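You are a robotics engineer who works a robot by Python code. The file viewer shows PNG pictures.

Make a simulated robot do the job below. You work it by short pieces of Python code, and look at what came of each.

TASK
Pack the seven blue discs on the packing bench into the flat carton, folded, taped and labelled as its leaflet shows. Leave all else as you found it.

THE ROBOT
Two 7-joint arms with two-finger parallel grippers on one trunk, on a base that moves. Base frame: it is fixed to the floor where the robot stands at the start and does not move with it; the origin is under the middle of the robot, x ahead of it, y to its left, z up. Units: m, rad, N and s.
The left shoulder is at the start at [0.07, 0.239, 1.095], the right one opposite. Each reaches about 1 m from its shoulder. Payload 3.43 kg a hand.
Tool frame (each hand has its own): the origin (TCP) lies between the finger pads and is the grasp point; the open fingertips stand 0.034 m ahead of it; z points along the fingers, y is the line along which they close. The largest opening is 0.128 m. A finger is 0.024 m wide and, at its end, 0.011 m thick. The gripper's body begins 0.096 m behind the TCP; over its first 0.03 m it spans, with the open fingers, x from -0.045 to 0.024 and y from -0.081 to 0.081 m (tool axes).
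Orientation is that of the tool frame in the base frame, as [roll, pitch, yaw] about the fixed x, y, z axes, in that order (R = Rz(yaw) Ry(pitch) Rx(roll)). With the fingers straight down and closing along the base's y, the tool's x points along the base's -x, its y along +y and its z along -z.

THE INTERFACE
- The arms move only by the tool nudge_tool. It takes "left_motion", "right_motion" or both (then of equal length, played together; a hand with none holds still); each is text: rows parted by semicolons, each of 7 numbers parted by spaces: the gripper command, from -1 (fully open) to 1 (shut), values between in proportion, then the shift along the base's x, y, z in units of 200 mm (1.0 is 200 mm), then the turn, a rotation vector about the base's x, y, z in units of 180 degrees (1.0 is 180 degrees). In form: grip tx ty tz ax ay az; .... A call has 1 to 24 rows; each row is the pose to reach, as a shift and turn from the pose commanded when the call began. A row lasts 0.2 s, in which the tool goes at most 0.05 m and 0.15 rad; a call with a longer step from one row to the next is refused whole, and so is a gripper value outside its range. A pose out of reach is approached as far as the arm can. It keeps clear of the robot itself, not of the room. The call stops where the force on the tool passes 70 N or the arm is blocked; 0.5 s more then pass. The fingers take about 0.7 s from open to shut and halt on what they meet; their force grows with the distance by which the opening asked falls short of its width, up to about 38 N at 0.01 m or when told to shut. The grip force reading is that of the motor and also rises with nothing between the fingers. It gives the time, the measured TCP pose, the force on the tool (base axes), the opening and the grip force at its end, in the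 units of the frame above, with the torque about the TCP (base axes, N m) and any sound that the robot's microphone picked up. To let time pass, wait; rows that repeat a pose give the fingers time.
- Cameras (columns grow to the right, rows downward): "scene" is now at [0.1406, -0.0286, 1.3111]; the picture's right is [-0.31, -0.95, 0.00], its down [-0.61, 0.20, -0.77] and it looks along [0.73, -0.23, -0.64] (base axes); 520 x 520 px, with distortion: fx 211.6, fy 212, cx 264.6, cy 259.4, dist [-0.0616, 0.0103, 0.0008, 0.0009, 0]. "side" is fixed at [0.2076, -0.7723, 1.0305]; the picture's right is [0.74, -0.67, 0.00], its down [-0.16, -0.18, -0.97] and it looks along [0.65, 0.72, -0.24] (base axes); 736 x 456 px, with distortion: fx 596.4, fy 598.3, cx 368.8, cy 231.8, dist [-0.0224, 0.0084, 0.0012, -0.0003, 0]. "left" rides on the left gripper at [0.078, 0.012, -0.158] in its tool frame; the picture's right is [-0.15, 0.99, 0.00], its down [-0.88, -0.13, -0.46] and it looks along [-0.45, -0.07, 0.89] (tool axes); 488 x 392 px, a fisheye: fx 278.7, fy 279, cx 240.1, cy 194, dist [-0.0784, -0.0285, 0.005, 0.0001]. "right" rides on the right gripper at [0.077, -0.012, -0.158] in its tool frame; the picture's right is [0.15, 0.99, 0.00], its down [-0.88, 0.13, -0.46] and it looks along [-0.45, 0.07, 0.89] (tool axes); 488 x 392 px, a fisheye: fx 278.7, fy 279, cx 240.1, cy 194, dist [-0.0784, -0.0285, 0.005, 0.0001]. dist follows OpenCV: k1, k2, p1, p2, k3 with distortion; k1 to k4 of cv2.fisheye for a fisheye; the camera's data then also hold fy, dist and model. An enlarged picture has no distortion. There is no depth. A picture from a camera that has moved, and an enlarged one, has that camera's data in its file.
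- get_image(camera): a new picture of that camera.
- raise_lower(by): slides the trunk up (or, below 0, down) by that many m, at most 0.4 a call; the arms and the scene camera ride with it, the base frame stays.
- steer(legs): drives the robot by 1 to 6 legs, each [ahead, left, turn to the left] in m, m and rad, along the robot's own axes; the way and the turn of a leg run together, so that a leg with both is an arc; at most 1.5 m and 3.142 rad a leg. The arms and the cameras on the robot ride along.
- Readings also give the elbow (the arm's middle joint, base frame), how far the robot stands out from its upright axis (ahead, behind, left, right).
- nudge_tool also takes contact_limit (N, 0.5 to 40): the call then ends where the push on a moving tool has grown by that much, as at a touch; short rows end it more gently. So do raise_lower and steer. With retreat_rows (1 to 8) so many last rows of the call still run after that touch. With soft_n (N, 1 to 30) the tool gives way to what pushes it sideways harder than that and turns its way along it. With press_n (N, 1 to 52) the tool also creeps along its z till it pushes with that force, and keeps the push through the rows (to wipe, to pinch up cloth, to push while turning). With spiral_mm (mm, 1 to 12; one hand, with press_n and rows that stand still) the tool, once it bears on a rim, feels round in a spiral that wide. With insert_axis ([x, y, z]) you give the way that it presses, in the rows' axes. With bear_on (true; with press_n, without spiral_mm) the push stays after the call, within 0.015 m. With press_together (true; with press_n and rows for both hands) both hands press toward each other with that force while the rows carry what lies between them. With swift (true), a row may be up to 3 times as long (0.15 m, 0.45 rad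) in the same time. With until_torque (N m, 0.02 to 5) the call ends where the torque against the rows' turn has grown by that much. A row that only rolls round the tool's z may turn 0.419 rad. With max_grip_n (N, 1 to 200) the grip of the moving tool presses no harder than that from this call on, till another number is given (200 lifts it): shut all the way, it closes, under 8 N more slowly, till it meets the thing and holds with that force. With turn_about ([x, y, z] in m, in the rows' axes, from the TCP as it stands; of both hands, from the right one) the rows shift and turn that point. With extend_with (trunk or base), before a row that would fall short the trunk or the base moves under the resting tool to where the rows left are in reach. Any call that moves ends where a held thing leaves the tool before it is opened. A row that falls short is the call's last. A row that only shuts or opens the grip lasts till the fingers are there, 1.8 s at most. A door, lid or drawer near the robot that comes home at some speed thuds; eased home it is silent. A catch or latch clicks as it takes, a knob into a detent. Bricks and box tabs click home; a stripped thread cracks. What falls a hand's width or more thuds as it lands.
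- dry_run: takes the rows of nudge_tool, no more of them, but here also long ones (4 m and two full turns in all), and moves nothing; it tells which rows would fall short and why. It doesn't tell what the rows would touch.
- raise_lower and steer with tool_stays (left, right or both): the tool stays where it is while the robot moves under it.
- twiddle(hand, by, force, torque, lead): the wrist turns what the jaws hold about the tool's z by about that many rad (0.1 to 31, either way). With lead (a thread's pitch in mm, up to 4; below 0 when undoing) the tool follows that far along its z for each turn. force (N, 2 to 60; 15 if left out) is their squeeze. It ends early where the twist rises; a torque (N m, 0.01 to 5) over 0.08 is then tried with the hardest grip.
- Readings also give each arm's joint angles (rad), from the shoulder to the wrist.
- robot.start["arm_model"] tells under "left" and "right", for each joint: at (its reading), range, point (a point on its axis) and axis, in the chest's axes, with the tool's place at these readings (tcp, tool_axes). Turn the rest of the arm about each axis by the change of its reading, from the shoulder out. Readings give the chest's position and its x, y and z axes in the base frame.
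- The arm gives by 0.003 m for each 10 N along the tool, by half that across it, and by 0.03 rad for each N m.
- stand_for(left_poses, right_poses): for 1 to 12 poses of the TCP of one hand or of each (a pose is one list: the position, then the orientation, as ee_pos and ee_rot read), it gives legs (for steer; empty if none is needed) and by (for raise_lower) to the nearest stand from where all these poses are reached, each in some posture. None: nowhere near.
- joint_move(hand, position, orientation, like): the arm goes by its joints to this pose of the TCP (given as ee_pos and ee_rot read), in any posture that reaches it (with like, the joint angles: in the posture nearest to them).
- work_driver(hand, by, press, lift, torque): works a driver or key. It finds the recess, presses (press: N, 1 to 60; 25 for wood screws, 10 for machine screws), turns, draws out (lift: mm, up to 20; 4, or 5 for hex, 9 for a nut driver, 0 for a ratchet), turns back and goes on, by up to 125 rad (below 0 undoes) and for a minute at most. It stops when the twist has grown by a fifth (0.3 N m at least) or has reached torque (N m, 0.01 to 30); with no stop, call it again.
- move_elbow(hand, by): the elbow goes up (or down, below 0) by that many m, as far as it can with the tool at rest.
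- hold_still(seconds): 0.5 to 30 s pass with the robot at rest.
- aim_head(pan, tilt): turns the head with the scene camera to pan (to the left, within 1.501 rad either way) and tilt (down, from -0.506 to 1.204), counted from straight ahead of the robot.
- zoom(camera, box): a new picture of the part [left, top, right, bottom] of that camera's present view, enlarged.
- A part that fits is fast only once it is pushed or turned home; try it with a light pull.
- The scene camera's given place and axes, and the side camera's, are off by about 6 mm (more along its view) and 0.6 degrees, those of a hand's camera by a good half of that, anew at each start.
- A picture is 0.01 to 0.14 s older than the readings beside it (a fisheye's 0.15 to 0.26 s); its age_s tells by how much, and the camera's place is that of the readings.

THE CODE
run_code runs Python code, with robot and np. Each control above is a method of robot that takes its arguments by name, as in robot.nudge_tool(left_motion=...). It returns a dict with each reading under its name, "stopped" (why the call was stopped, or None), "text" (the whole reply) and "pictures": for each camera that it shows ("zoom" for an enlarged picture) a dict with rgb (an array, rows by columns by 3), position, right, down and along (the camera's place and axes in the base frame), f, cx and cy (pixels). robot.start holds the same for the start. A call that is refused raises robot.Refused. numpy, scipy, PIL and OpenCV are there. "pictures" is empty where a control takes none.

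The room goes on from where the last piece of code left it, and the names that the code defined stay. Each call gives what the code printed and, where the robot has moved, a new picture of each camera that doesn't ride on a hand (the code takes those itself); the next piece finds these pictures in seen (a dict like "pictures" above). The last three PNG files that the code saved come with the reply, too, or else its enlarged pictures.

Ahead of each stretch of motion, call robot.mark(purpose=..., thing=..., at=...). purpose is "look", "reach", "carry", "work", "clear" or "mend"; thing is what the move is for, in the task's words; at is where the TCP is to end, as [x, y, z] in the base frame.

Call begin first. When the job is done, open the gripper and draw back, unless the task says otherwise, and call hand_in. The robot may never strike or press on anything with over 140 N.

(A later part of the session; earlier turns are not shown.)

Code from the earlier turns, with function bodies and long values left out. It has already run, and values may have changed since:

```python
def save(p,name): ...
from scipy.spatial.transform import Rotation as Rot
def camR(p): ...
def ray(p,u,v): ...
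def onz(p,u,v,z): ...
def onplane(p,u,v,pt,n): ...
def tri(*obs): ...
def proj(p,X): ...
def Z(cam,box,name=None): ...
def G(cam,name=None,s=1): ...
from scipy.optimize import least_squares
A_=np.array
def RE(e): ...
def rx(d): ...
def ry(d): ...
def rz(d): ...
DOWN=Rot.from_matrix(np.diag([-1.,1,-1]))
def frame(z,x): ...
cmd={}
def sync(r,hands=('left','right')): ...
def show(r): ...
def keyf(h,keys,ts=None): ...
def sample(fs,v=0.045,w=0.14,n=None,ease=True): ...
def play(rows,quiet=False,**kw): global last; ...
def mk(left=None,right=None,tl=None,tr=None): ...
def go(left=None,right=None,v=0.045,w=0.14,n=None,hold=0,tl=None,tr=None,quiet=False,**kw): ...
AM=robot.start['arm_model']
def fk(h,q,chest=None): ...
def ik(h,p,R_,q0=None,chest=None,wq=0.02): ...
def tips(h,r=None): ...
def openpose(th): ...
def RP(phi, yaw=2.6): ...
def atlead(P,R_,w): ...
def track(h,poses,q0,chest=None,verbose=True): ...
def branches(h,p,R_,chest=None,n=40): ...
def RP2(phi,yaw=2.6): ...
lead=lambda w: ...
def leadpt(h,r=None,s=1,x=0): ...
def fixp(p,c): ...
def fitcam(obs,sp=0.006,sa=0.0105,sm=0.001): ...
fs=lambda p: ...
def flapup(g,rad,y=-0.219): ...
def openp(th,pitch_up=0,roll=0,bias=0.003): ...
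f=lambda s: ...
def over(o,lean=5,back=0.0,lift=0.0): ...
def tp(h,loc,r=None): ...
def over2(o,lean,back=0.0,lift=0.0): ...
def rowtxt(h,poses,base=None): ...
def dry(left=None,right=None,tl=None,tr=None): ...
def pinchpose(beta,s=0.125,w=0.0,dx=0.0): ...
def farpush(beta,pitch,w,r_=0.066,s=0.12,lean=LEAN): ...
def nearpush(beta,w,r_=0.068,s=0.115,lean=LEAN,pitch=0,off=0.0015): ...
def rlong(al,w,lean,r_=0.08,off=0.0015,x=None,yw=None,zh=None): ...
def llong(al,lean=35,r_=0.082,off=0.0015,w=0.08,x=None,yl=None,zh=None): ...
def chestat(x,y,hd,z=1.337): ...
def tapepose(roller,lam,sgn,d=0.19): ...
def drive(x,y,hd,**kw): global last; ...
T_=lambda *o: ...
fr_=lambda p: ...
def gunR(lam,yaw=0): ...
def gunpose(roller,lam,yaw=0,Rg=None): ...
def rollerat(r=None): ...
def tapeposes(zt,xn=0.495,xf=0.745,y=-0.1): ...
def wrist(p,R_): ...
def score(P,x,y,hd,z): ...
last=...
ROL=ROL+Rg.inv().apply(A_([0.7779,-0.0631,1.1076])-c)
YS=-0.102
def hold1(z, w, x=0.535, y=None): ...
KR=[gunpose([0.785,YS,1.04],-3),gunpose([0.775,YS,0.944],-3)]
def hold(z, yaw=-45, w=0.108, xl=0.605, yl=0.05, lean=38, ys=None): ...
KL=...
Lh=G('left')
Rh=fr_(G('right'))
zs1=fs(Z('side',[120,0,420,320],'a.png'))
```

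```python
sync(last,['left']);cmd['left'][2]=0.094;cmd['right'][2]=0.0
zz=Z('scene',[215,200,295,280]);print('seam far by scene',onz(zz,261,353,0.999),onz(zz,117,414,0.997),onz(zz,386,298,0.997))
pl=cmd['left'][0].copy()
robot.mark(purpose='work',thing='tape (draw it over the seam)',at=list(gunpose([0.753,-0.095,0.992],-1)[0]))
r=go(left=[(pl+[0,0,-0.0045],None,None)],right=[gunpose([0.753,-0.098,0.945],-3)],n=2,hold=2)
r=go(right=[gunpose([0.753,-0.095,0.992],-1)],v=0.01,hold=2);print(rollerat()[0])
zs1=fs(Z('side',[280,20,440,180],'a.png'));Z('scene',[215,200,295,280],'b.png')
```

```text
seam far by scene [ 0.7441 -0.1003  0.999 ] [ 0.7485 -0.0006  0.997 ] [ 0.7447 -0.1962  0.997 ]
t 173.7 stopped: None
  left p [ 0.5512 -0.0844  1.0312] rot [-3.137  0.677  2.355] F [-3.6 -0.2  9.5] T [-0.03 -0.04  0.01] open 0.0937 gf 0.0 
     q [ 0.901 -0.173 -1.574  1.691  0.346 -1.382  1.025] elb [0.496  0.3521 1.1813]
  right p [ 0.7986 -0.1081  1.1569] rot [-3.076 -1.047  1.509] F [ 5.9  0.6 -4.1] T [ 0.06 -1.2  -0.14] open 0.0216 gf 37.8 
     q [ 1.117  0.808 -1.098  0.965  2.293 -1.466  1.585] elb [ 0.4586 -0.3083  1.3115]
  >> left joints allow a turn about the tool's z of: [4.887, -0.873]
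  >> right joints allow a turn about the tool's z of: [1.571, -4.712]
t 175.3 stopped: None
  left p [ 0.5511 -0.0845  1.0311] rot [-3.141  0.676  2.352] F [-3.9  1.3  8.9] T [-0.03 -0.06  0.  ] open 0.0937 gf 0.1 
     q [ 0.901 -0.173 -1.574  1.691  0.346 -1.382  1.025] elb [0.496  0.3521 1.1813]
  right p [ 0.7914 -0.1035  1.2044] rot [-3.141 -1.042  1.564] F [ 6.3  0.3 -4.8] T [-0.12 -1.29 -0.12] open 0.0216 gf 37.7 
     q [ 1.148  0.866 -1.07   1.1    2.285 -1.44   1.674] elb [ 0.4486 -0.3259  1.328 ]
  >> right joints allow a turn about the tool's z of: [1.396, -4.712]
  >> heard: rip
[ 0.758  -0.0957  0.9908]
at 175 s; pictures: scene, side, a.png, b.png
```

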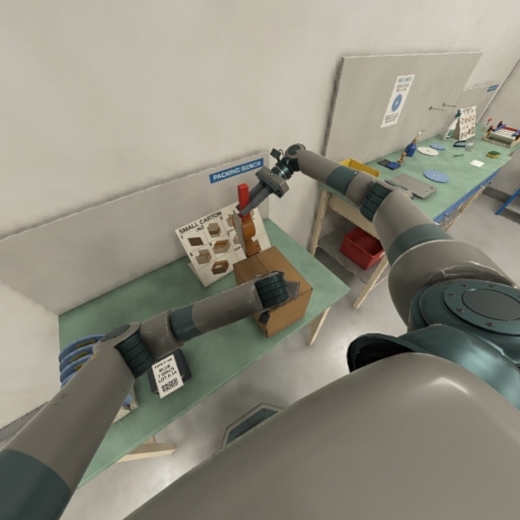

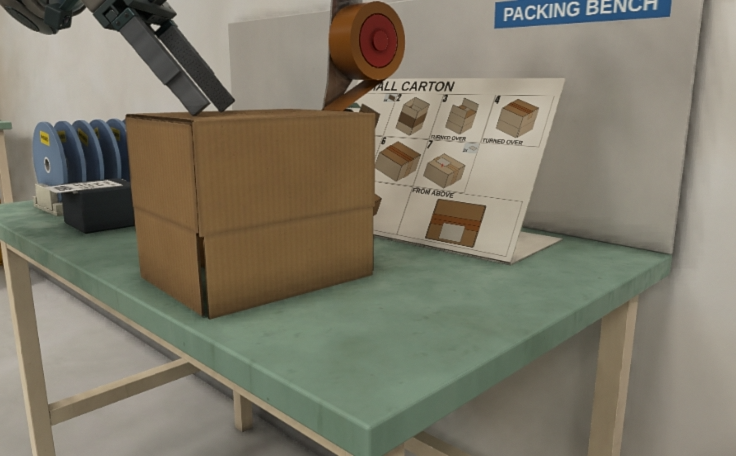

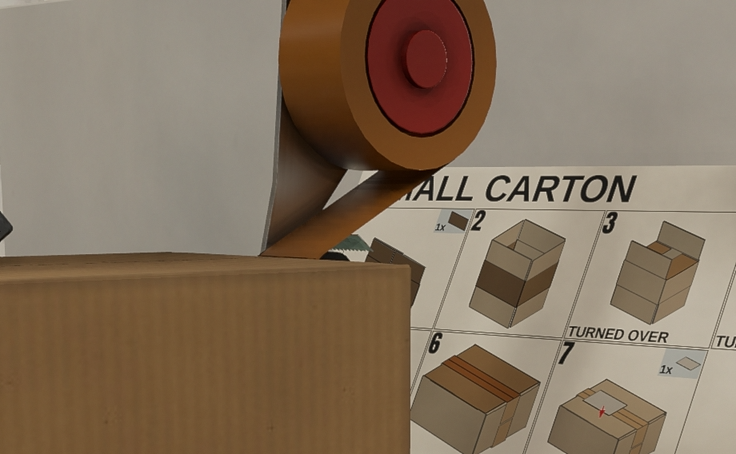

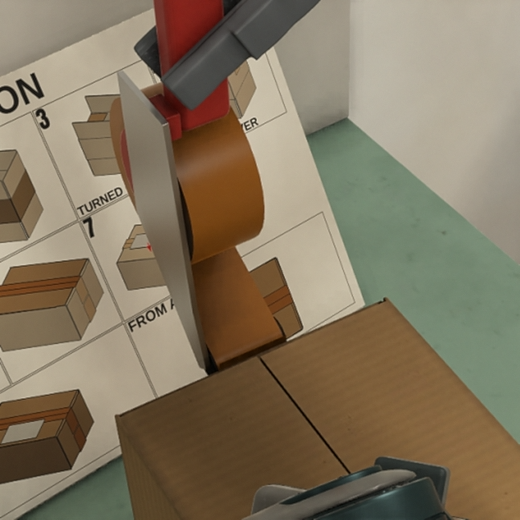

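```python
RR_=0.012
def corner(cx,cz,phi,dx=0.005,dz=0.002):  # phi: direction of the outward normal, from +x toward +z
    p=np.radians(phi);return cx+(RR_-dx)*np.cos(p),cz+(RR_-dz)*np.sin(p)
K=[]
for phi,lam in((0,0),(30,2),(60,4),(90,6)):
    x,z=corner(0.746,0.998,phi);K.append(gunpose([x,-0.095,z],lam))
r=go(right=K,v=0.004,w=0.04,quiet=True);print(rollerat()[0],r['right_force'],r['text'].split('\n')[-2:])
K=[gunpose([0.72,-0.0945,1.008],9),gunpose([0.648,-0.093,1.008],12)]
robot.mark(purpose='work',thing='tape (draw it over the seam)',at=list(K[-1][0]))
r=go(right=K,v=0.012,hold=2);print(rollerat()[0])
zs1=fs(Z('side',[200,20,420,180],'a.png'));Z('scene',[215,215,315,315],'b.png');G('left','c.png',1.5)
```

```text
[ 0.7434 -0.0948  1.0107] [2.0, -0.3, 1.5] ['head pan, tilt: [-0.552, 0.85]', 'heard: rip']
t 181.2 stopped: None
  left p [ 0.5511 -0.0844  1.0308] rot [-3.139  0.677  2.353] F [-1.  -0.7  9. ] T [-0.01 -0.07 -0.02] open 0.0938 gf 0.2 
     q [ 0.901 -0.171 -1.574  1.684  0.346 -1.375  1.021] elb [0.496  0.3521 1.1813]
  right p [ 0.6341 -0.1034  1.2269] rot [ 2.775 -1.019  1.888] F [ 1.4 -0.1  2.7] T [-0.05 -0.11  0.  ] open 0.0216 gf 38.0 
     q [ 0.888  1.283 -0.976  1.789  2.377 -1.08   1.623] elb [ 0.2961 -0.4234  1.3581]
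  >> right joints allow a turn about the tool's z of: [1.396, -4.887]
  >> heard: rip, rip
[ 0.6414 -0.0943  1.0108]
at 181 s; pictures: scene, side, a.png, b.png, c.png
```

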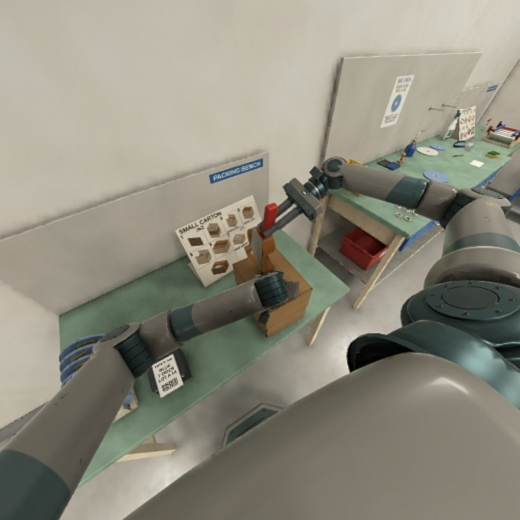

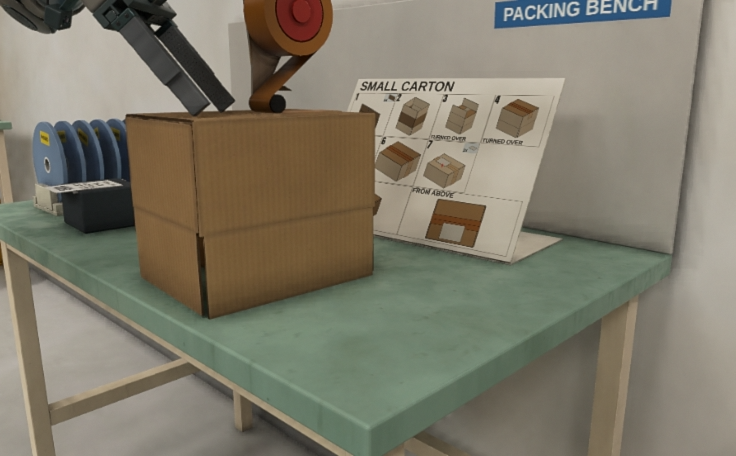

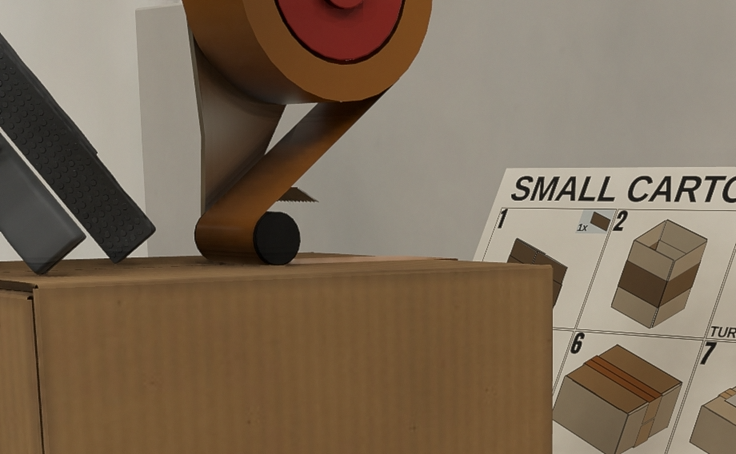

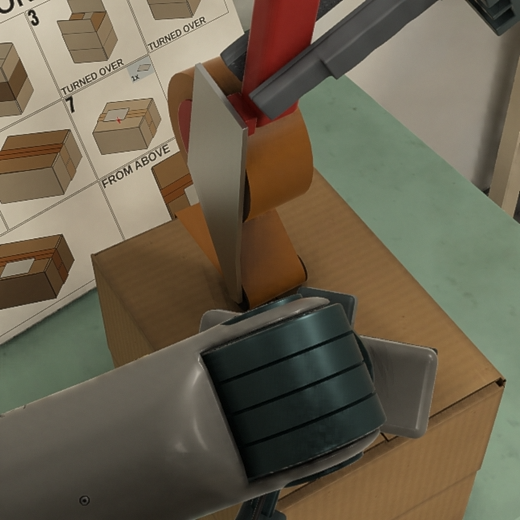

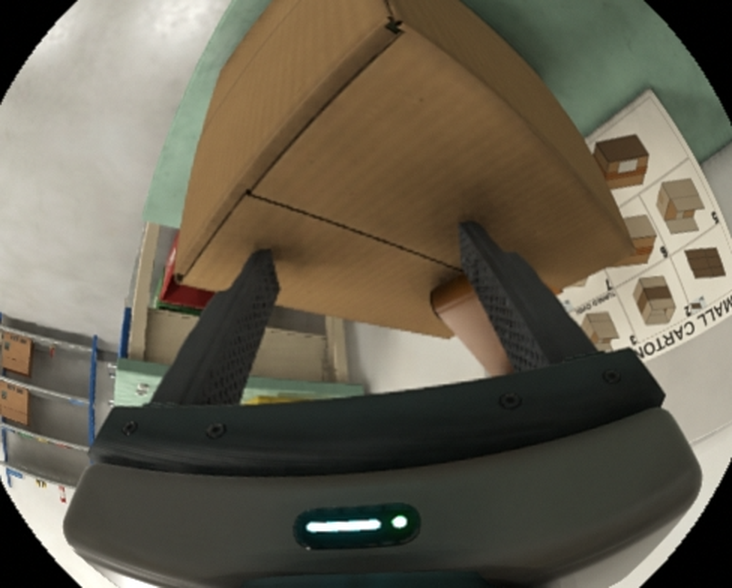

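```python
YS=-0.092
H2=lambda z:hold(z,-90,0.07,xl=0.63,yl=0.057,lean=42)
robot.mark(purpose='work',thing='carton (steady it beside the seam)',at=list(H2(0.994)[0]))
KL=[hold(1.006,-48,0.094,xl=0.6,yl=0.04),H2(1.008),H2(0.9935)]
K=[gunpose([0.58,-0.092,1.008],20),gunpose([0.52,-0.091,1.008],35),gunpose([0.502,-0.091,1.008],42)]
if dry(left=KL,tl=[0.15,0.8,1]):
    r=go(left=KL,tl=[0.15,0.8,1],v=0.02,hold=2)
    if dry(right=K):
        robot.mark(purpose='work',thing='tape (draw it over the seam)',at=list(K[-1][0]))
        r=go(right=K,v=0.02,w=0.07,hold=2);print(rollerat()[0])
    zs1=fs(Z('side',[110,0,420,200],'a.png'));Z('scene',[215,215,335,335],'b.png');Lh=G('left','c.png',1.5)
```

```text
7 rows: every row is in reach
t 183.3 stopped: None
  left p [ 0.5888 -0.0206  1.0305] rot [3.138 0.743 1.571] F [ 0.1 -0.7 13.4] T [-0.23  0.16  0.22] open 0.07 gf 0.2 
     q [ 1.148  0.108 -1.676  1.642  1.114 -0.717  0.028] elb [0.5597 0.4714 1.2535]
  right p [ 0.6348 -0.1034  1.2257] rot [ 2.777 -1.017  1.886] F [ 1.  -0.1  3.1] T [-0.07 -0.05 -0.01] open 0.0216 gf 37.1 
     q [ 0.888  1.286 -0.974  1.791  2.377 -1.08   1.625] elb [ 0.2936 -0.4221  1.3578]
  >> left joints allow a turn about the tool's z of: [5.934, -3.491]
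7 rows: every row is in reach
t 186.8 stopped: None
  left p [ 0.5888 -0.0206  1.0305] rot [3.141 0.745 1.575] F [-1.1  0.  14.2] T [-0.18  0.16  0.15] open 0.07 gf 0.2 
     q [ 1.15   0.11  -1.674  1.641  1.122 -0.716  0.023] elb [0.5616 0.4769 1.2583]
  right p [ 0.3814 -0.1008  1.1908] rot [ 2.078 -0.701  2.424] F [1.5 0.  3.6] T [-0.04 -0.65 -0.04] open 0.0216 gf 37.7 
     q [ 1.103  1.918 -1.848  2.395  2.885 -0.571  0.265] elb [ 0.06   -0.4301  1.4797]
  >> right joints allow a turn about the tool's z of: [2.618, -4.363]
  >> heard: rip, rip, rip
[ 0.4993 -0.0926  1.0095]
at 187 s; pictures: scene, side, a.png, b.png, c.png
```

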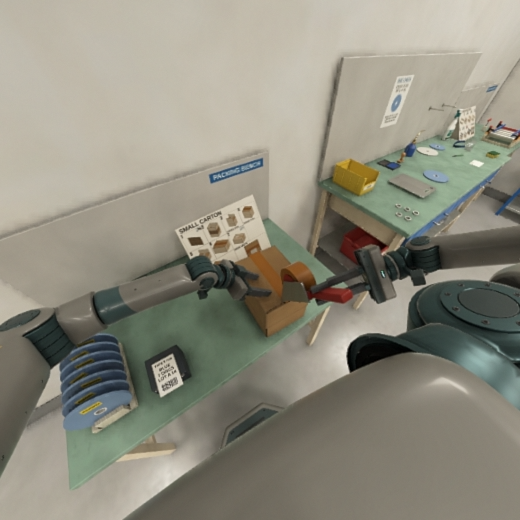

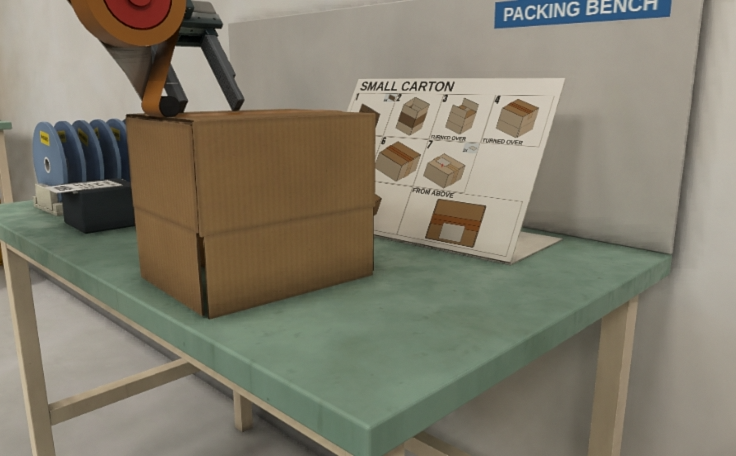

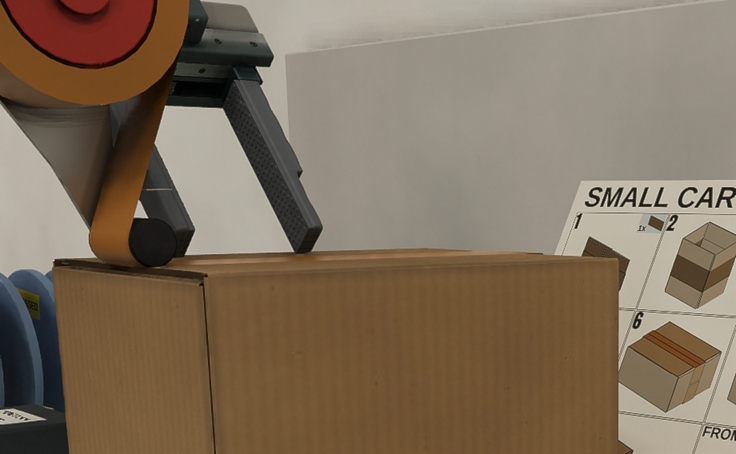

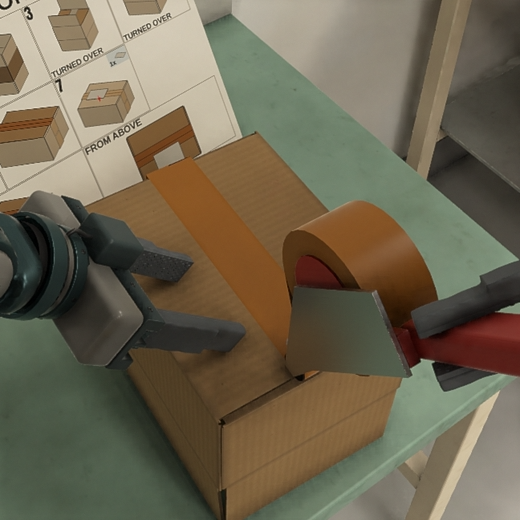

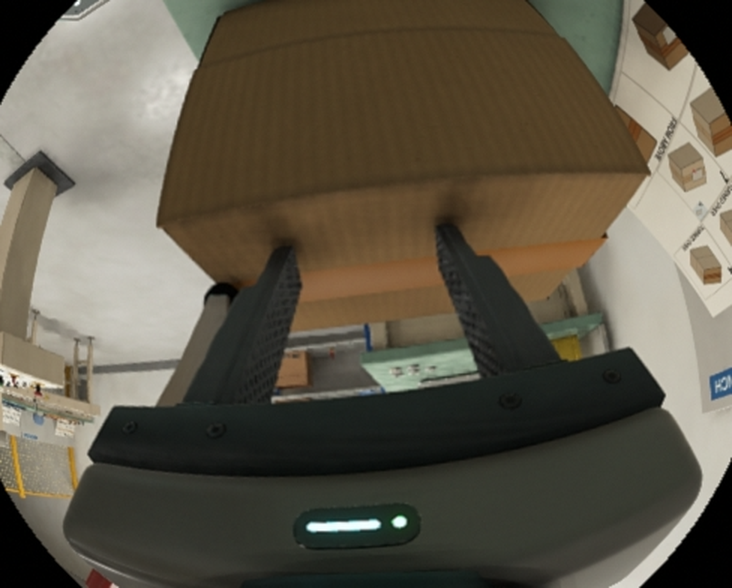

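```python
K=[]
for phi,lam in((110,48),(135,55),(160,62),(180,68)):
    x,z=corner(0.4965,0.997,phi,dx=0.004,dz=0.003);K.append(gunpose([x,-0.091,z],lam))
K2=[gunpose([0.4875,-0.091,0.97],72),gunpose([0.4875,-0.091,0.943],75)]
K3=[gunpose([0.486,-0.091,0.943],55),gunpose([0.484,-0.091,0.943],30)]
dry(right=K+K2);dry(right=K+K2+K3)
_=track('right',[k[:2] for k in K+K2+K3],last['right_joint angles'])
```

```text
6 rows: right hand would fall short: row 4, 5, 6 (row 4: joint 2, 3 at its end (1 is at the shoulder); short by 0.004 m and 0.017 rad; another posture of the arm reaches the last pose; with extend_with the robot looks for a place from which the rows are in reach)
12 rows: right hand would fall short: row 5, 6, 7 (row 5: joint 2, 3 at its end (1 is at the shoulder); short by 0.043 m and 0.07 rad; another posture of the arm reaches the last pose; with extend_with the robot looks for a place from which the rows are in reach)
    [ 1.3   1.96 -2.12  2.38  2.86 -0.59  0.09] err 0.000 elb [ 0.03 -0.43  1.46]
    [ 1.45  2.02 -2.34  2.36  2.86 -0.62 -0.12] err 0.000 elb [-0.   -0.42  1.43]
    [ 1.6   2.08 -2.54  2.3   2.84 -0.68 -0.3 ] err 0.000 elb [-0.03 -0.4   1.4 ]
    [ 1.59  2.11 -2.57  2.27  2.86 -0.73 -0.45] err 0.194 elb [-0.04 -0.4   1.4 ]
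    [ 1.57  2.1  -2.57  2.23  2.86 -0.75 -0.53] err 0.546 elb [-0.04 -0.4   1.41]
    [ 1.54  2.08 -2.57  2.2   2.86 -0.75 -0.6 ] err 0.866 elb [-0.03 -0.4   1.41]
    [ 1.59  1.97 -2.57  2.26  2.86 -0.61 -0.21] err 0.120 elb [ 0.01 -0.42  1.4 ]
    [ 1.43  1.79 -2.12  2.29  2.63 -0.6   0.7 ] err 0.001 elb [ 0.1  -0.44  1.43]
at 187 s; pictures: scene, side
```

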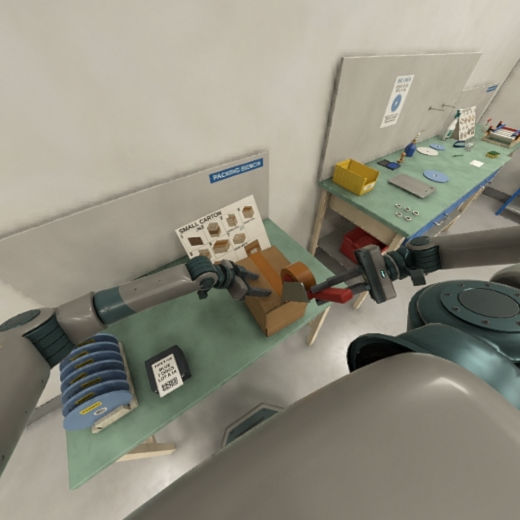

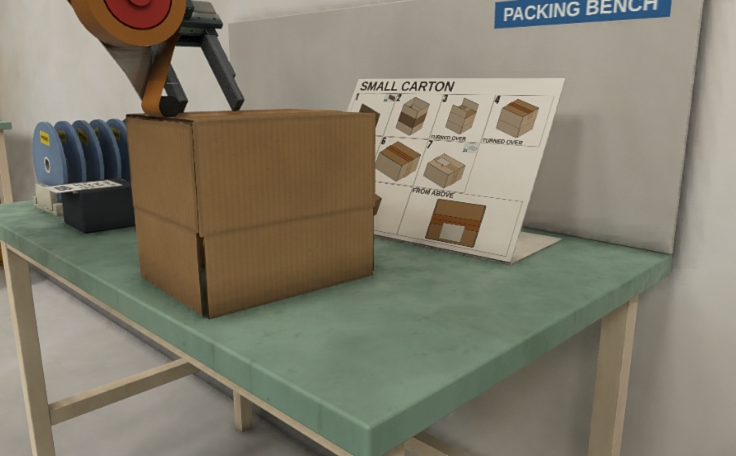

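```python
def selfmotion(h,zs):
    q=A_(last[h+'_joint angles']);p,Rm,_=fk(h,q);lim=A_(AM[h]['range'])+[-0.5,0.5]
    for z in zs:
        def res(x):
            a,b,pts=fk(h,x);return np.r_[(a-p)*10,Rot.from_matrix(b@Rm.T).as_rotvec()*3,(pts[3][2]-z)*3,(x-q)*0.001]
        q=least_squares(res,q).x;print(z,np.round(q,2),np.round(fk(h,q)[2][3],2))
    return q
q=selfmotion('right',np.arange(1.46,1.1,-0.04))
```

```text
1.46 [ 1.27  1.94 -1.96  2.4   2.76 -0.6   0.4 ] [ 0.04 -0.43  1.46]
1.42 [ 1.55  2.   -2.14  2.39  2.56 -0.66  0.62] [ 0.01 -0.42  1.42]
1.38 [ 1.77  2.06 -2.24  2.39  2.41 -0.75  0.79] [-0.01 -0.41  1.38]
1.3399999999999999 [ 1.94  2.13 -2.31  2.39  2.3  -0.85  0.93] [-0.02 -0.39  1.34]
1.2999999999999998 [ 2.08  2.21 -2.35  2.39  2.22 -0.95  1.04] [-0.03 -0.38  1.3 ]
1.2599999999999998 [ 2.2   2.29 -2.37  2.39  2.15 -1.06  1.13] [-0.04 -0.36  1.26]
1.2199999999999998 [ 2.32  2.37 -2.37  2.39  2.1  -1.18  1.21] [-0.03 -0.33  1.22]
1.1799999999999997 [ 2.43  2.46 -2.36  2.39  2.05 -1.3   1.29] [-0.02 -0.31  1.18]
1.1399999999999997 [ 2.54  2.55 -2.33  2.39  2.02 -1.45  1.36] [-0.01 -0.28  1.14]
at 187 s; pictures: none, as the robot has not moved
```

```python
_=track('right',[k[:2] for k in K+K2+K3],[1.94,2.13,-2.31,2.39,2.3,-0.85,0.93])
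print(last['right_elbow'],last['stands out'])
```

```text
[ 1.97  2.25 -2.39  2.38  2.28 -0.88  0.76] err 0.000 elb [-0.06 -0.37  1.32]
    [ 2.    2.37 -2.45  2.36  2.27 -0.95  0.57] err 0.000 elb [-0.09 -0.33  1.29]
    [ 2.03  2.49 -2.5   2.3   2.27 -1.03  0.37] err 0.000 elb [-0.12 -0.29  1.26]
    [ 2.06  2.57 -2.54  2.23  2.28 -1.1   0.19] err 0.000 elb [-0.13 -0.27  1.25]
    [ 2.07  2.57 -2.57  2.15  2.29 -1.14  0.05] err 0.251 elb [-0.13 -0.27  1.24]
    [ 2.09  2.57 -2.57  2.08  2.29 -1.2  -0.02] err 0.533 elb [-0.13 -0.27  1.24]
    [ 2.16  2.51 -2.57  2.24  2.13 -1.1   0.55] err 0.000 elb [-0.1  -0.28  1.22]
    [ 2.17  2.04 -2.57  2.29  2.19 -0.89  1.16] err 0.000 elb [ 0.03 -0.41  1.31]
[0.06, -0.4301, 1.4797] [0.558, 0.299, 0.315, 0.73]
at 187 s; pictures: none, as the robot has not moved
```

```python
K=[]
for phi,lam in((110,45),(135,50),(160,55),(180,58)):
    x,z=corner(0.4965,0.997,phi,dx=0.004,dz=0.003);K.append(gunpose([x,-0.091,z],lam))
K2=[gunpose([0.4875,-0.091,0.97],59),gunpose([0.4875,-0.091,0.943],59)]
K3=[gunpose([0.486,-0.091,0.943],45),gunpose([0.484,-0.091,0.943],25)]
dry(right=K+K2);dry(right=K+K2+K3)
_=track('right',[k[:2] for k in K+K2+K3],[1.77,2.06,-2.24,2.39,2.41,-0.75,0.79])
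```

```text
5 rows: right hand would fall short: row 5 (row 5: joint 2, 3 at its end (1 is at the shoulder); short by 0.005 m and 0.0 rad; another posture of the arm reaches the last pose; with extend_with the robot looks for a place from which the rows are in reach)
9 rows: right hand would fall short: row 4 (row 4: joint 2, 3 at its end (1 is at the shoulder); short by 0.004 m and 0.0 rad; another posture of the arm reaches the last pose; with extend_with the robot looks for a place from which the rows are in reach)
    [ 1.8   2.11 -2.32  2.39  2.4  -0.76  0.7 ] err 0.000 elb [-0.02 -0.4   1.37]
    [ 1.84  2.2  -2.39  2.38  2.39 -0.79  0.56] err 0.000 elb [-0.05 -0.38  1.35]
    [ 1.88  2.28 -2.46  2.35  2.38 -0.84  0.42] err 0.000 elb [-0.08 -0.36  1.33]
    [ 1.91  2.33 -2.5   2.33  2.37 -0.87  0.34] err 0.000 elb [-0.09 -0.34  1.32]
    [ 2.04  2.44 -2.57  2.26  2.26 -0.99  0.37] err 0.000 elb [-0.1  -0.31  1.27]
    [ 2.17  2.57 -2.57  2.21  2.14 -1.14  0.44] err 0.033 elb [-0.11 -0.27  1.22]
    [ 2.17  2.35 -2.55  2.29  2.12 -1.02  0.84] err 0.000 elb [-0.06 -0.34  1.25]
    [ 2.14  1.92 -2.57  2.26  2.26 -0.84  1.21] err 0.000 elb [ 0.07 -0.43  1.34]
at 187 s; pictures: scene, side
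```

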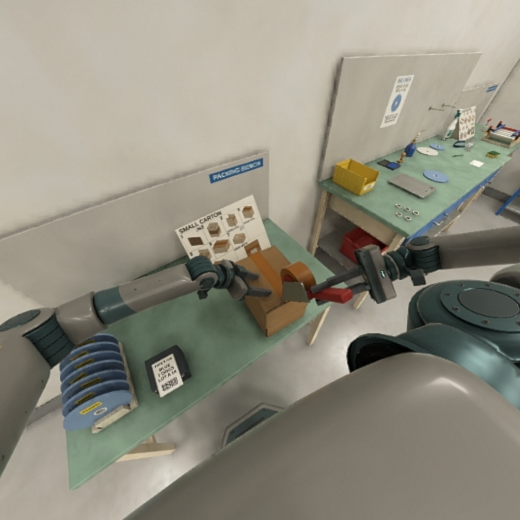

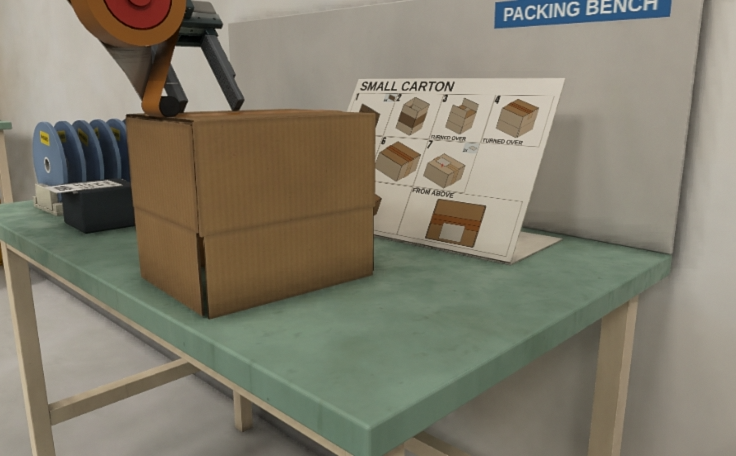

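```python
K=[]
for phi,lam in((110,45),(135,50),(160,54),(180,57)):
    x,z=corner(0.4965,0.997,phi,dx=0.004,dz=0.003);K.append(gunpose([x,-0.091,z],lam))
K2=[gunpose([0.4875,-0.091,0.97],57),gunpose([0.4875,-0.091,0.945],55)]
robot.mark(purpose='work',thing='tape (draw it down the near wall)',at=list(K2[-1][0]))
if dry(right=K+K2):
    r=go(right=K,v=0.008,w=0.035,hold=1);print(rollerat()[0])
    r=go(right=K2,v=0.008,w=0.035,hold=2);print(rollerat()[0])
    zs1=fs(Z('side',[90,60,290,200],'a.png'));Z('scene',[245,265,325,345],'b.png')
```

```text
4 rows: every row is in reach
t 189.5 stopped: None
  left p [ 0.5889 -0.0206  1.0305] rot [3.139 0.745 1.572] F [-1.3 -0.5 14. ] T [-0.22  0.14  0.14] open 0.07 gf 0.1 
     q [ 1.145  0.108 -1.677  1.632  1.124 -0.709  0.014] elb [0.5629 0.4752 1.258 ]
  right p [ 0.3243 -0.1007  1.1428] rot [ 1.912 -0.528  2.527] F [-3.8 -0.1 -1.2] T [-0.14  0.52 -0.03] open 0.0216 gf 38.0 
     q [ 1.646  2.129 -2.463  2.339  2.641 -0.696  0.08 ] elb [-0.0419 -0.3914  1.397 ]
  >> right joints allow a turn about the tool's z of: [3.142, -3.665]
  >> heard: rip
[ 0.4788 -0.0915  0.9915]
t 192.2 stopped: None
  left p [ 0.5923 -0.0192  1.0313] rot [3.134 0.74  1.566] F [ 6.6  0.5 10.3] T [-0.1   0.12  0.09] open 0.0691 gf 0.0 
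     q [ 1.152  0.106 -1.677  1.623  1.141 -0.71   0.   ] elb [0.5619 0.4717 1.2616]
  right p [ 0.324  -0.0983  1.1022] rot [ 1.856 -0.495  2.567] F [-18.9  -0.7  20.1] T [ 0.58 -2.01  0.4 ] open 0.0263 gf 37.7 
     q [ 2.149  2.529 -2.548  2.236  2.182 -1.126  0.483] elb [-0.102  -0.2802  1.2274]
  >> right joints allow a turn about the tool's z of: [2.443, -3.491]
[ 0.4863 -0.0839  0.9599]
at 192 s; pictures: scene, side, a.png, b.png
```

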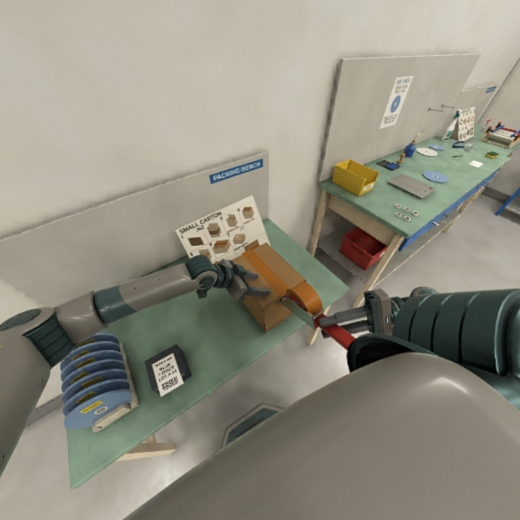

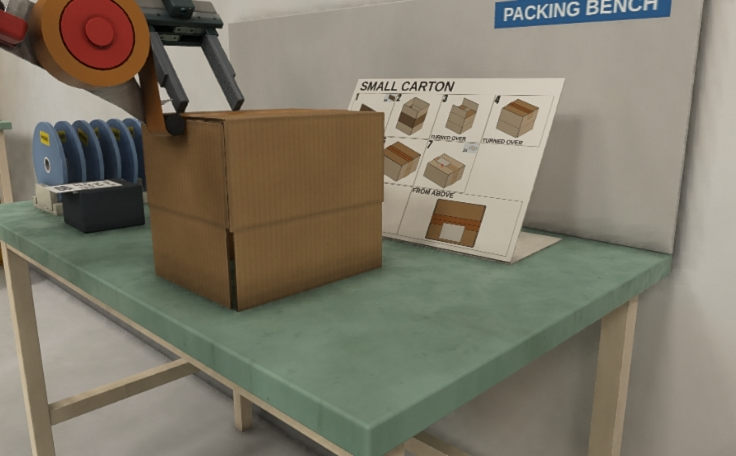

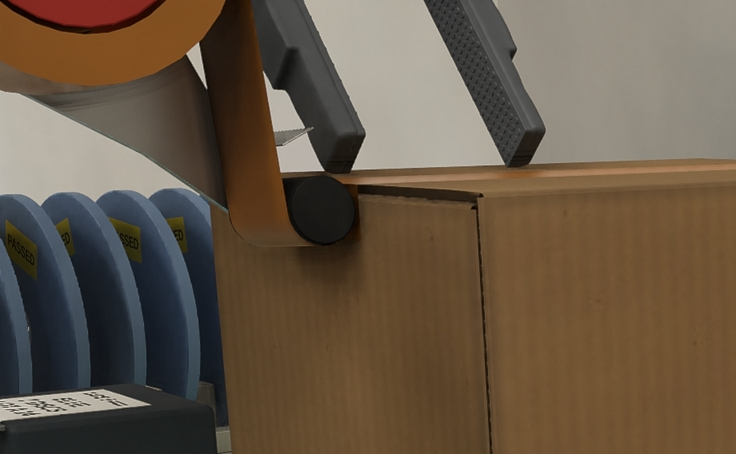

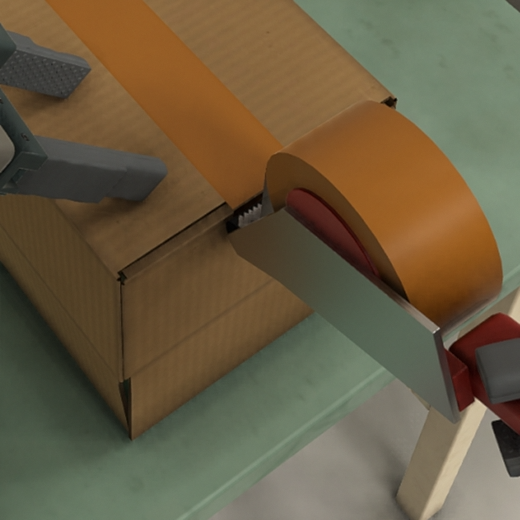

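```python
za_=fs(Z('side',[135,90,215,150],'a.png'));Lh=G('left','b.png',1.5);Rh=G('right','c.png',1.5)
print(onplane(zs1,322,210,[0,-0.112,0],[0,1,0]),onplane(zs1,357,185,[0,-0.112,0],[0,1,0]),onplane(zs1,312,128,[0,-0.112,0],[0,1,0]))
```

```text
[ 0.5083 -0.112   0.9877] [ 0.522 -0.112  0.996] [ 0.5067 -0.112   1.0159]
at 192 s; pictures: a.png, b.png, c.png
```

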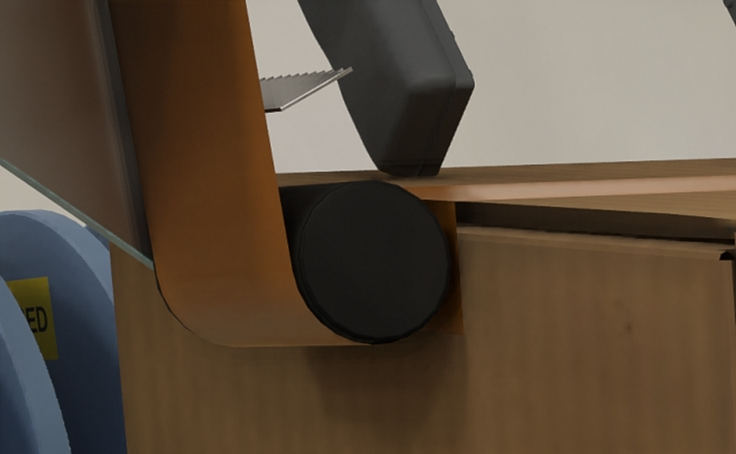

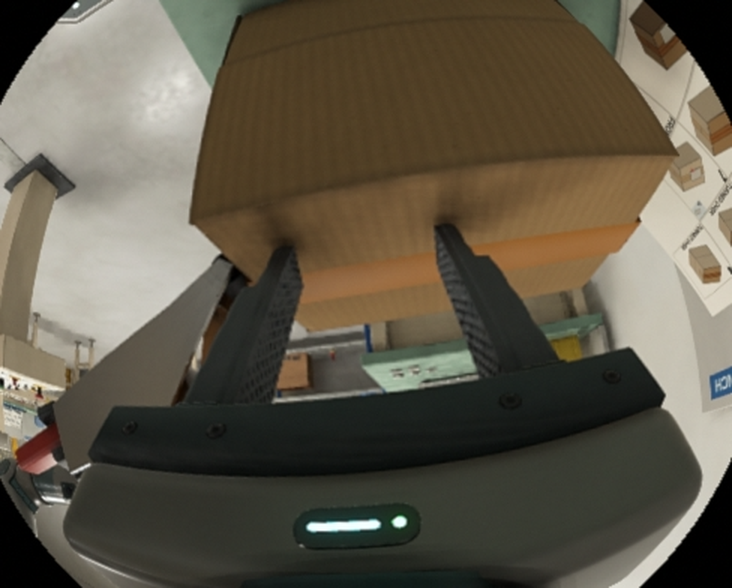

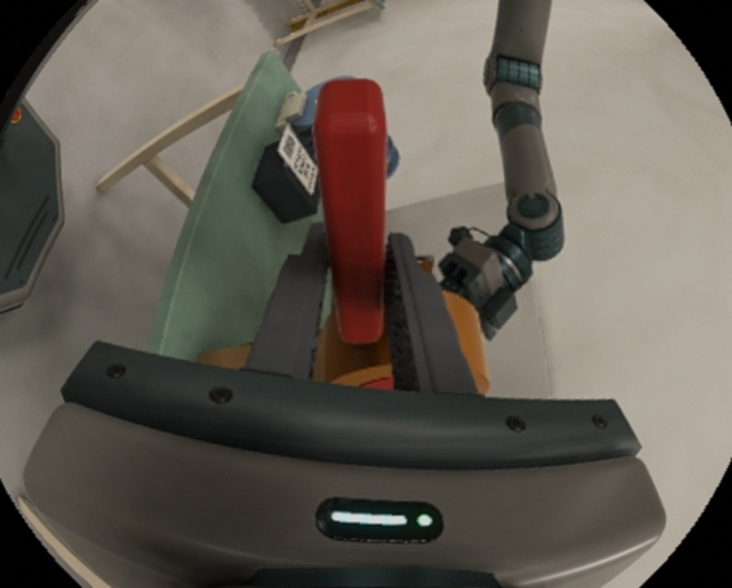

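```python
robot.mark(purpose='mend',thing='tape gun (unload the wedged roller)',at=list(gunpose([0.5065,-0.089,0.989],57)[0]))
r=go(right=[gunpose([0.5065,-0.089,0.989],57)],v=0.008,hold=3);print(rollerat()[0])
zs1=fs(Z('side',[90,60,290,200],'a.png'));Z('scene',[245,265,325,345],'b.png');Rh=G('right','c.png',1.5)
```

```text
t 195.2 stopped: None
  left p [ 0.5927 -0.0197  1.031 ] rot [3.137 0.744 1.569] F [ 2.4  0.9 12.5] T [-0.19  0.08  0.1 ] open 0.0692 gf 0.0 
     q [ 1.15   0.11  -1.676  1.635  1.131 -0.712  0.01 ] elb [0.5627 0.4726 1.257 ]
  right p [ 0.3446 -0.099   1.1314] rot [ 1.893 -0.51   2.529] F [-0.5 -0.2 -3.6] T [-0.05  0.39  0.02] open 0.0219 gf 31.7 
     q [ 2.026  2.36  -2.524  2.311  2.274 -0.925  0.492] elb [-0.0791 -0.3323  1.2841]
  >> right joints allow a turn about the tool's z of: [3.142, -3.665]
[ 0.5027 -0.0905  0.9839]
at 195 s; pictures: scene, side, a.png, b.png, c.png
```

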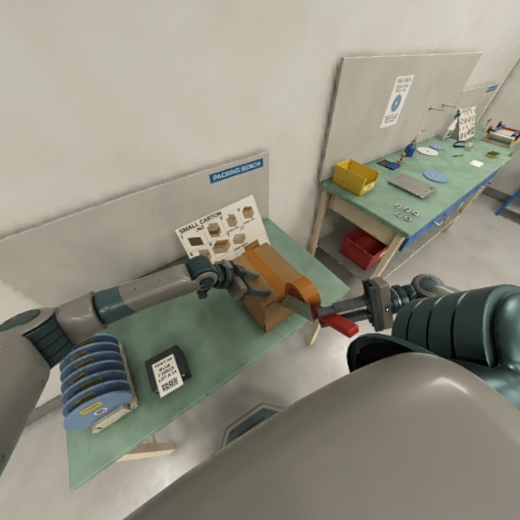

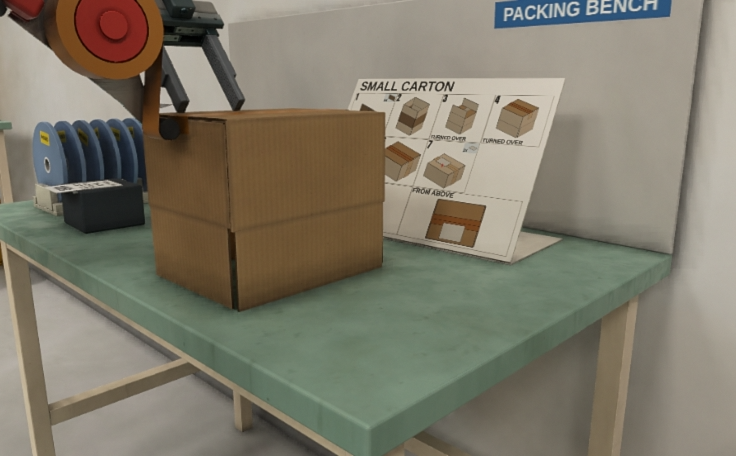

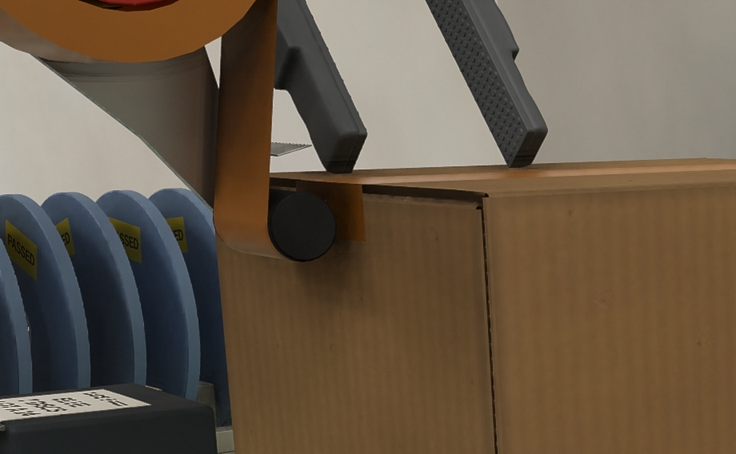

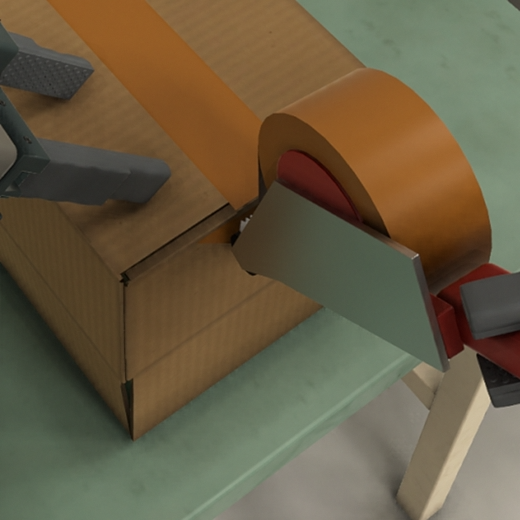

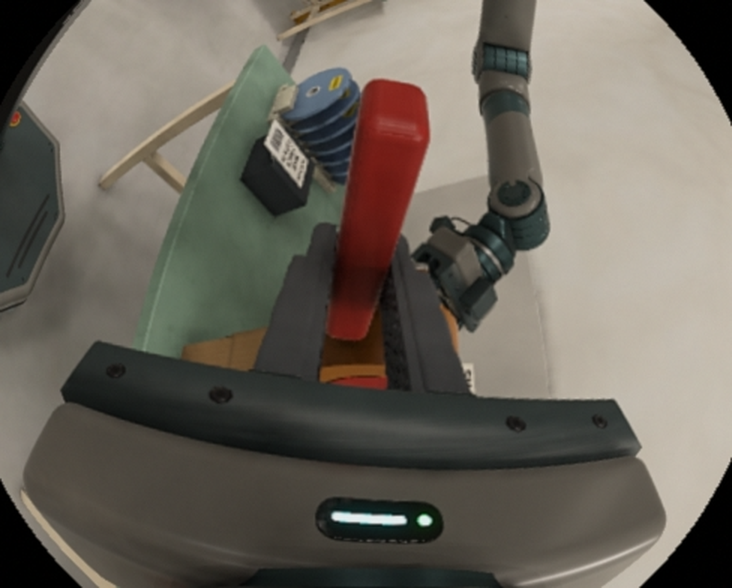

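```python
c_real=onplane(zs1,303,226,[0,-0.115,0],[0,1,0]);print('roller real',c_real,'model',rollerat()[0],'wall',onplane(zs1,364,240,[0,-0.113,0],[0,1,0]))
PP=[gunpose(*a)[:2] for a in(([0.5065,-0.089,0.989],57),([0.505,-0.089,0.98],80),([0.508,-0.089,0.945],85),([0.508,-0.089,0.945],55),([0.5,-0.089,0.945],25))]
for (x,y,z) in((0.10,0.2235,1.437),(-0.02,0.2235,1.437),(0.10,0.2235,1.30),(0.0,0.2235,1.33),(-0.02,0.12,1.40)):
    print(x,y,z);q=last['right_joint angles']
    for s in(0.33,0.66,1): q,e=ik('right',*PP[0],q,chestat(0.1+(x-0.1)*s,0.2235+(y-0.2235)*s,0,1.437+(z-1.437)*s))
    _=track('right',PP,q,chestat(x,y,0,z))
```

```text
roller real [ 0.4996 -0.115   0.9826] model [ 0.5027 -0.0905  0.9839] wall [ 0.5229 -0.113   0.9766]
0.1 0.2235 1.437
    [ 2.04  2.37 -2.52  2.3   2.28 -0.94  0.47] err 0.000 elb [-0.08 -0.33  1.28]
    [ 2.09  2.57 -2.57  2.08  2.34 -1.19 -0.11] err 0.470 elb [-0.12 -0.26  1.24]
    [ 2.14  2.57 -2.57  1.97  2.32 -1.28 -0.21] err 0.881 elb [-0.11 -0.26  1.23]
    [ 2.24  2.53 -2.57  2.22  2.09 -1.14  0.62] err 0.000 elb [-0.08 -0.28  1.2 ]
    [ 2.11  1.86 -2.57  2.23  2.32 -0.8   1.16] err 0.000 elb [ 0.09 -0.43  1.36]
-0.02 0.2235 1.437
    [ 2.68  2.57 -2.57  2.18  1.93 -1.33  0.97] err 0.108 elb [-0.08 -0.26  1.11]
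    [ 2.43  2.57 -2.57  2.04  2.16 -1.23  0.22] err 0.650 elb [-0.16 -0.26  1.16]
    [ 2.43  2.57 -2.57  1.94  2.18 -1.3   0.06] err 1.041 elb [-0.16 -0.26  1.15]
    [ 2.66  2.57 -2.57  2.12  1.91 -1.35  0.94] err 0.348 elb [-0.09 -0.26  1.11]
    [ 2.97  2.57 -2.57  2.12  1.79 -1.63  1.65] err 0.728 elb [ 0.02 -0.26  1.09]
0.1 0.2235 1.3
    [ 1.9   2.34 -2.06  2.5   2.44 -0.95  0.76] err 0.000 elb [-0.09 -0.34  1.2 ]
    [ 1.95  2.57 -2.4   2.34  2.47 -1.08  0.  ] err 0.000 elb [-0.14 -0.27  1.15]
    [ 2.01  2.57 -2.56  2.21  2.48 -1.11 -0.23] err 0.000 elb [-0.13 -0.26  1.13]
    [ 1.71  2.22 -2.15  2.46  2.52 -0.8   0.52] err 0.000 elb [-0.06 -0.37  1.25]
    [ 1.66  1.86 -1.78  2.35  2.48 -0.89  1.4 ] err 0.000 elb [ 0.08 -0.43  1.29]
0.0 0.2235 1.33
    [ 2.13  2.08 -2.36  2.36  2.37 -0.77  0.8 ] err 0.000 elb [-0.08 -0.4   1.21]
    [ 2.33  2.51 -2.57  2.23  2.28 -1.05  0.25] err 0.000 elb [-0.15 -0.28  1.08]
    [ 2.36  2.57 -2.57  2.13  2.26 -1.16  0.11] err 0.309 elb [-0.16 -0.26  1.06]
    [ 2.28  2.12 -2.52  2.3   2.27 -0.82  0.83] err 0.000 elb [-0.07 -0.39  1.18]
    [ 2.31  1.62 -2.5   2.13  2.5  -0.82  1.33] err 0.000 elb [ 0.09 -0.44  1.31]
-0.02 0.12 1.4
    [ 2.67  2.57 -2.57  2.48  1.81 -1.23  1.27] err 0.594 elb [-0.08 -0.37  1.08]
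    [ 2.36  2.57 -2.57  2.37  2.03 -1.06  0.47] err 1.049 elb [-0.18 -0.37  1.13]
    [ 2.33  2.57 -2.57  2.28  2.08 -1.1   0.27] err 1.426 elb [-0.18 -0.37  1.14]
    [ 2.63  2.57 -2.57  2.43  1.81 -1.25  1.22] err 0.818 elb [-0.1  -0.37  1.08]
    [ 2.97  2.57 -2.57  2.37  1.8  -1.55  1.89] err 1.186 elb [ 0.02 -0.37  1.05]
at 195 s; pictures: none, as the robot has not moved
```

```python
ROL=ROL+A_([-0.002,0,0])
robot.mark(purpose='work',thing='tape (draw it down the near wall)',at=list(gunpose([0.513,-0.089,0.949],54)[0]))
K=[gunpose([0.506,-0.089,0.97],56),gunpose([0.508,-0.089,0.951],54)]
if dry(right=K):
    r=go(right=K,v=0.008,hold=2,contact_limit=8);print(rollerat()[0])
    zs1=fs(Z('side',[110,80,250,180],'a.png'))
    if not r['stopped']:
        r=go(right=[gunpose([0.517,-0.089,0.952],54)],v=0.002,hold=2);print(rollerat()[0])
        zs1=fs(Z('side',[110,80,250,180],'b.png'))
```

```text
1 rows: every row is in reach
t 197.5 stopped: None
  left p [ 0.5926 -0.0197  1.031 ] rot [3.138 0.744 1.568] F [ 1.8 -0.3 12.8] T [-0.15  0.1   0.1 ] open 0.0692 gf 0.1 
     q [ 1.152  0.11  -1.676  1.635  1.131 -0.712  0.01 ] elb [0.5627 0.4726 1.257 ]
  right p [ 0.3556 -0.0997  1.1007] rot [ 1.928 -0.552  2.509] F [-0.3  0.  -3.9] T [-0.04  0.42 -0.02] open 0.0219 gf 31.5 
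     q [ 2.236  2.503 -2.559  2.25   2.086 -1.114  0.686] elb [-0.0775 -0.2871  1.2106]
  >> right joints allow a turn about the tool's z of: [2.269, -3.665]
[ 0.5043 -0.0916  0.9465]
t 199.2 stopped: None
  left p [ 0.5927 -0.0195  1.031 ] rot [3.136 0.744 1.568] F [ 3.6 -0.4 12.3] T [-0.16  0.08  0.15] open 0.0692 gf 0.0 
     q [ 1.15   0.108 -1.677  1.628  1.134 -0.709  0.003] elb [0.5605 0.4743 1.2591]
  right p [ 0.3594 -0.0996  1.1031] rot [ 1.958 -0.576  2.502] F [-9.7 -1.2 -1.2] T [-0.14  1.24  0.1 ] open 0.0219 gf 32.1 
     q [ 2.274  2.501 -2.559  2.25   2.053 -1.143  0.757] elb [-0.0694 -0.2875  1.1997]
  >> right joints allow a turn about the tool's z of: [2.269, -3.665]
  >> heard: rip
[ 0.5027 -0.0911  0.9438]
at 199 s; pictures: scene, side, a.png, b.png
```

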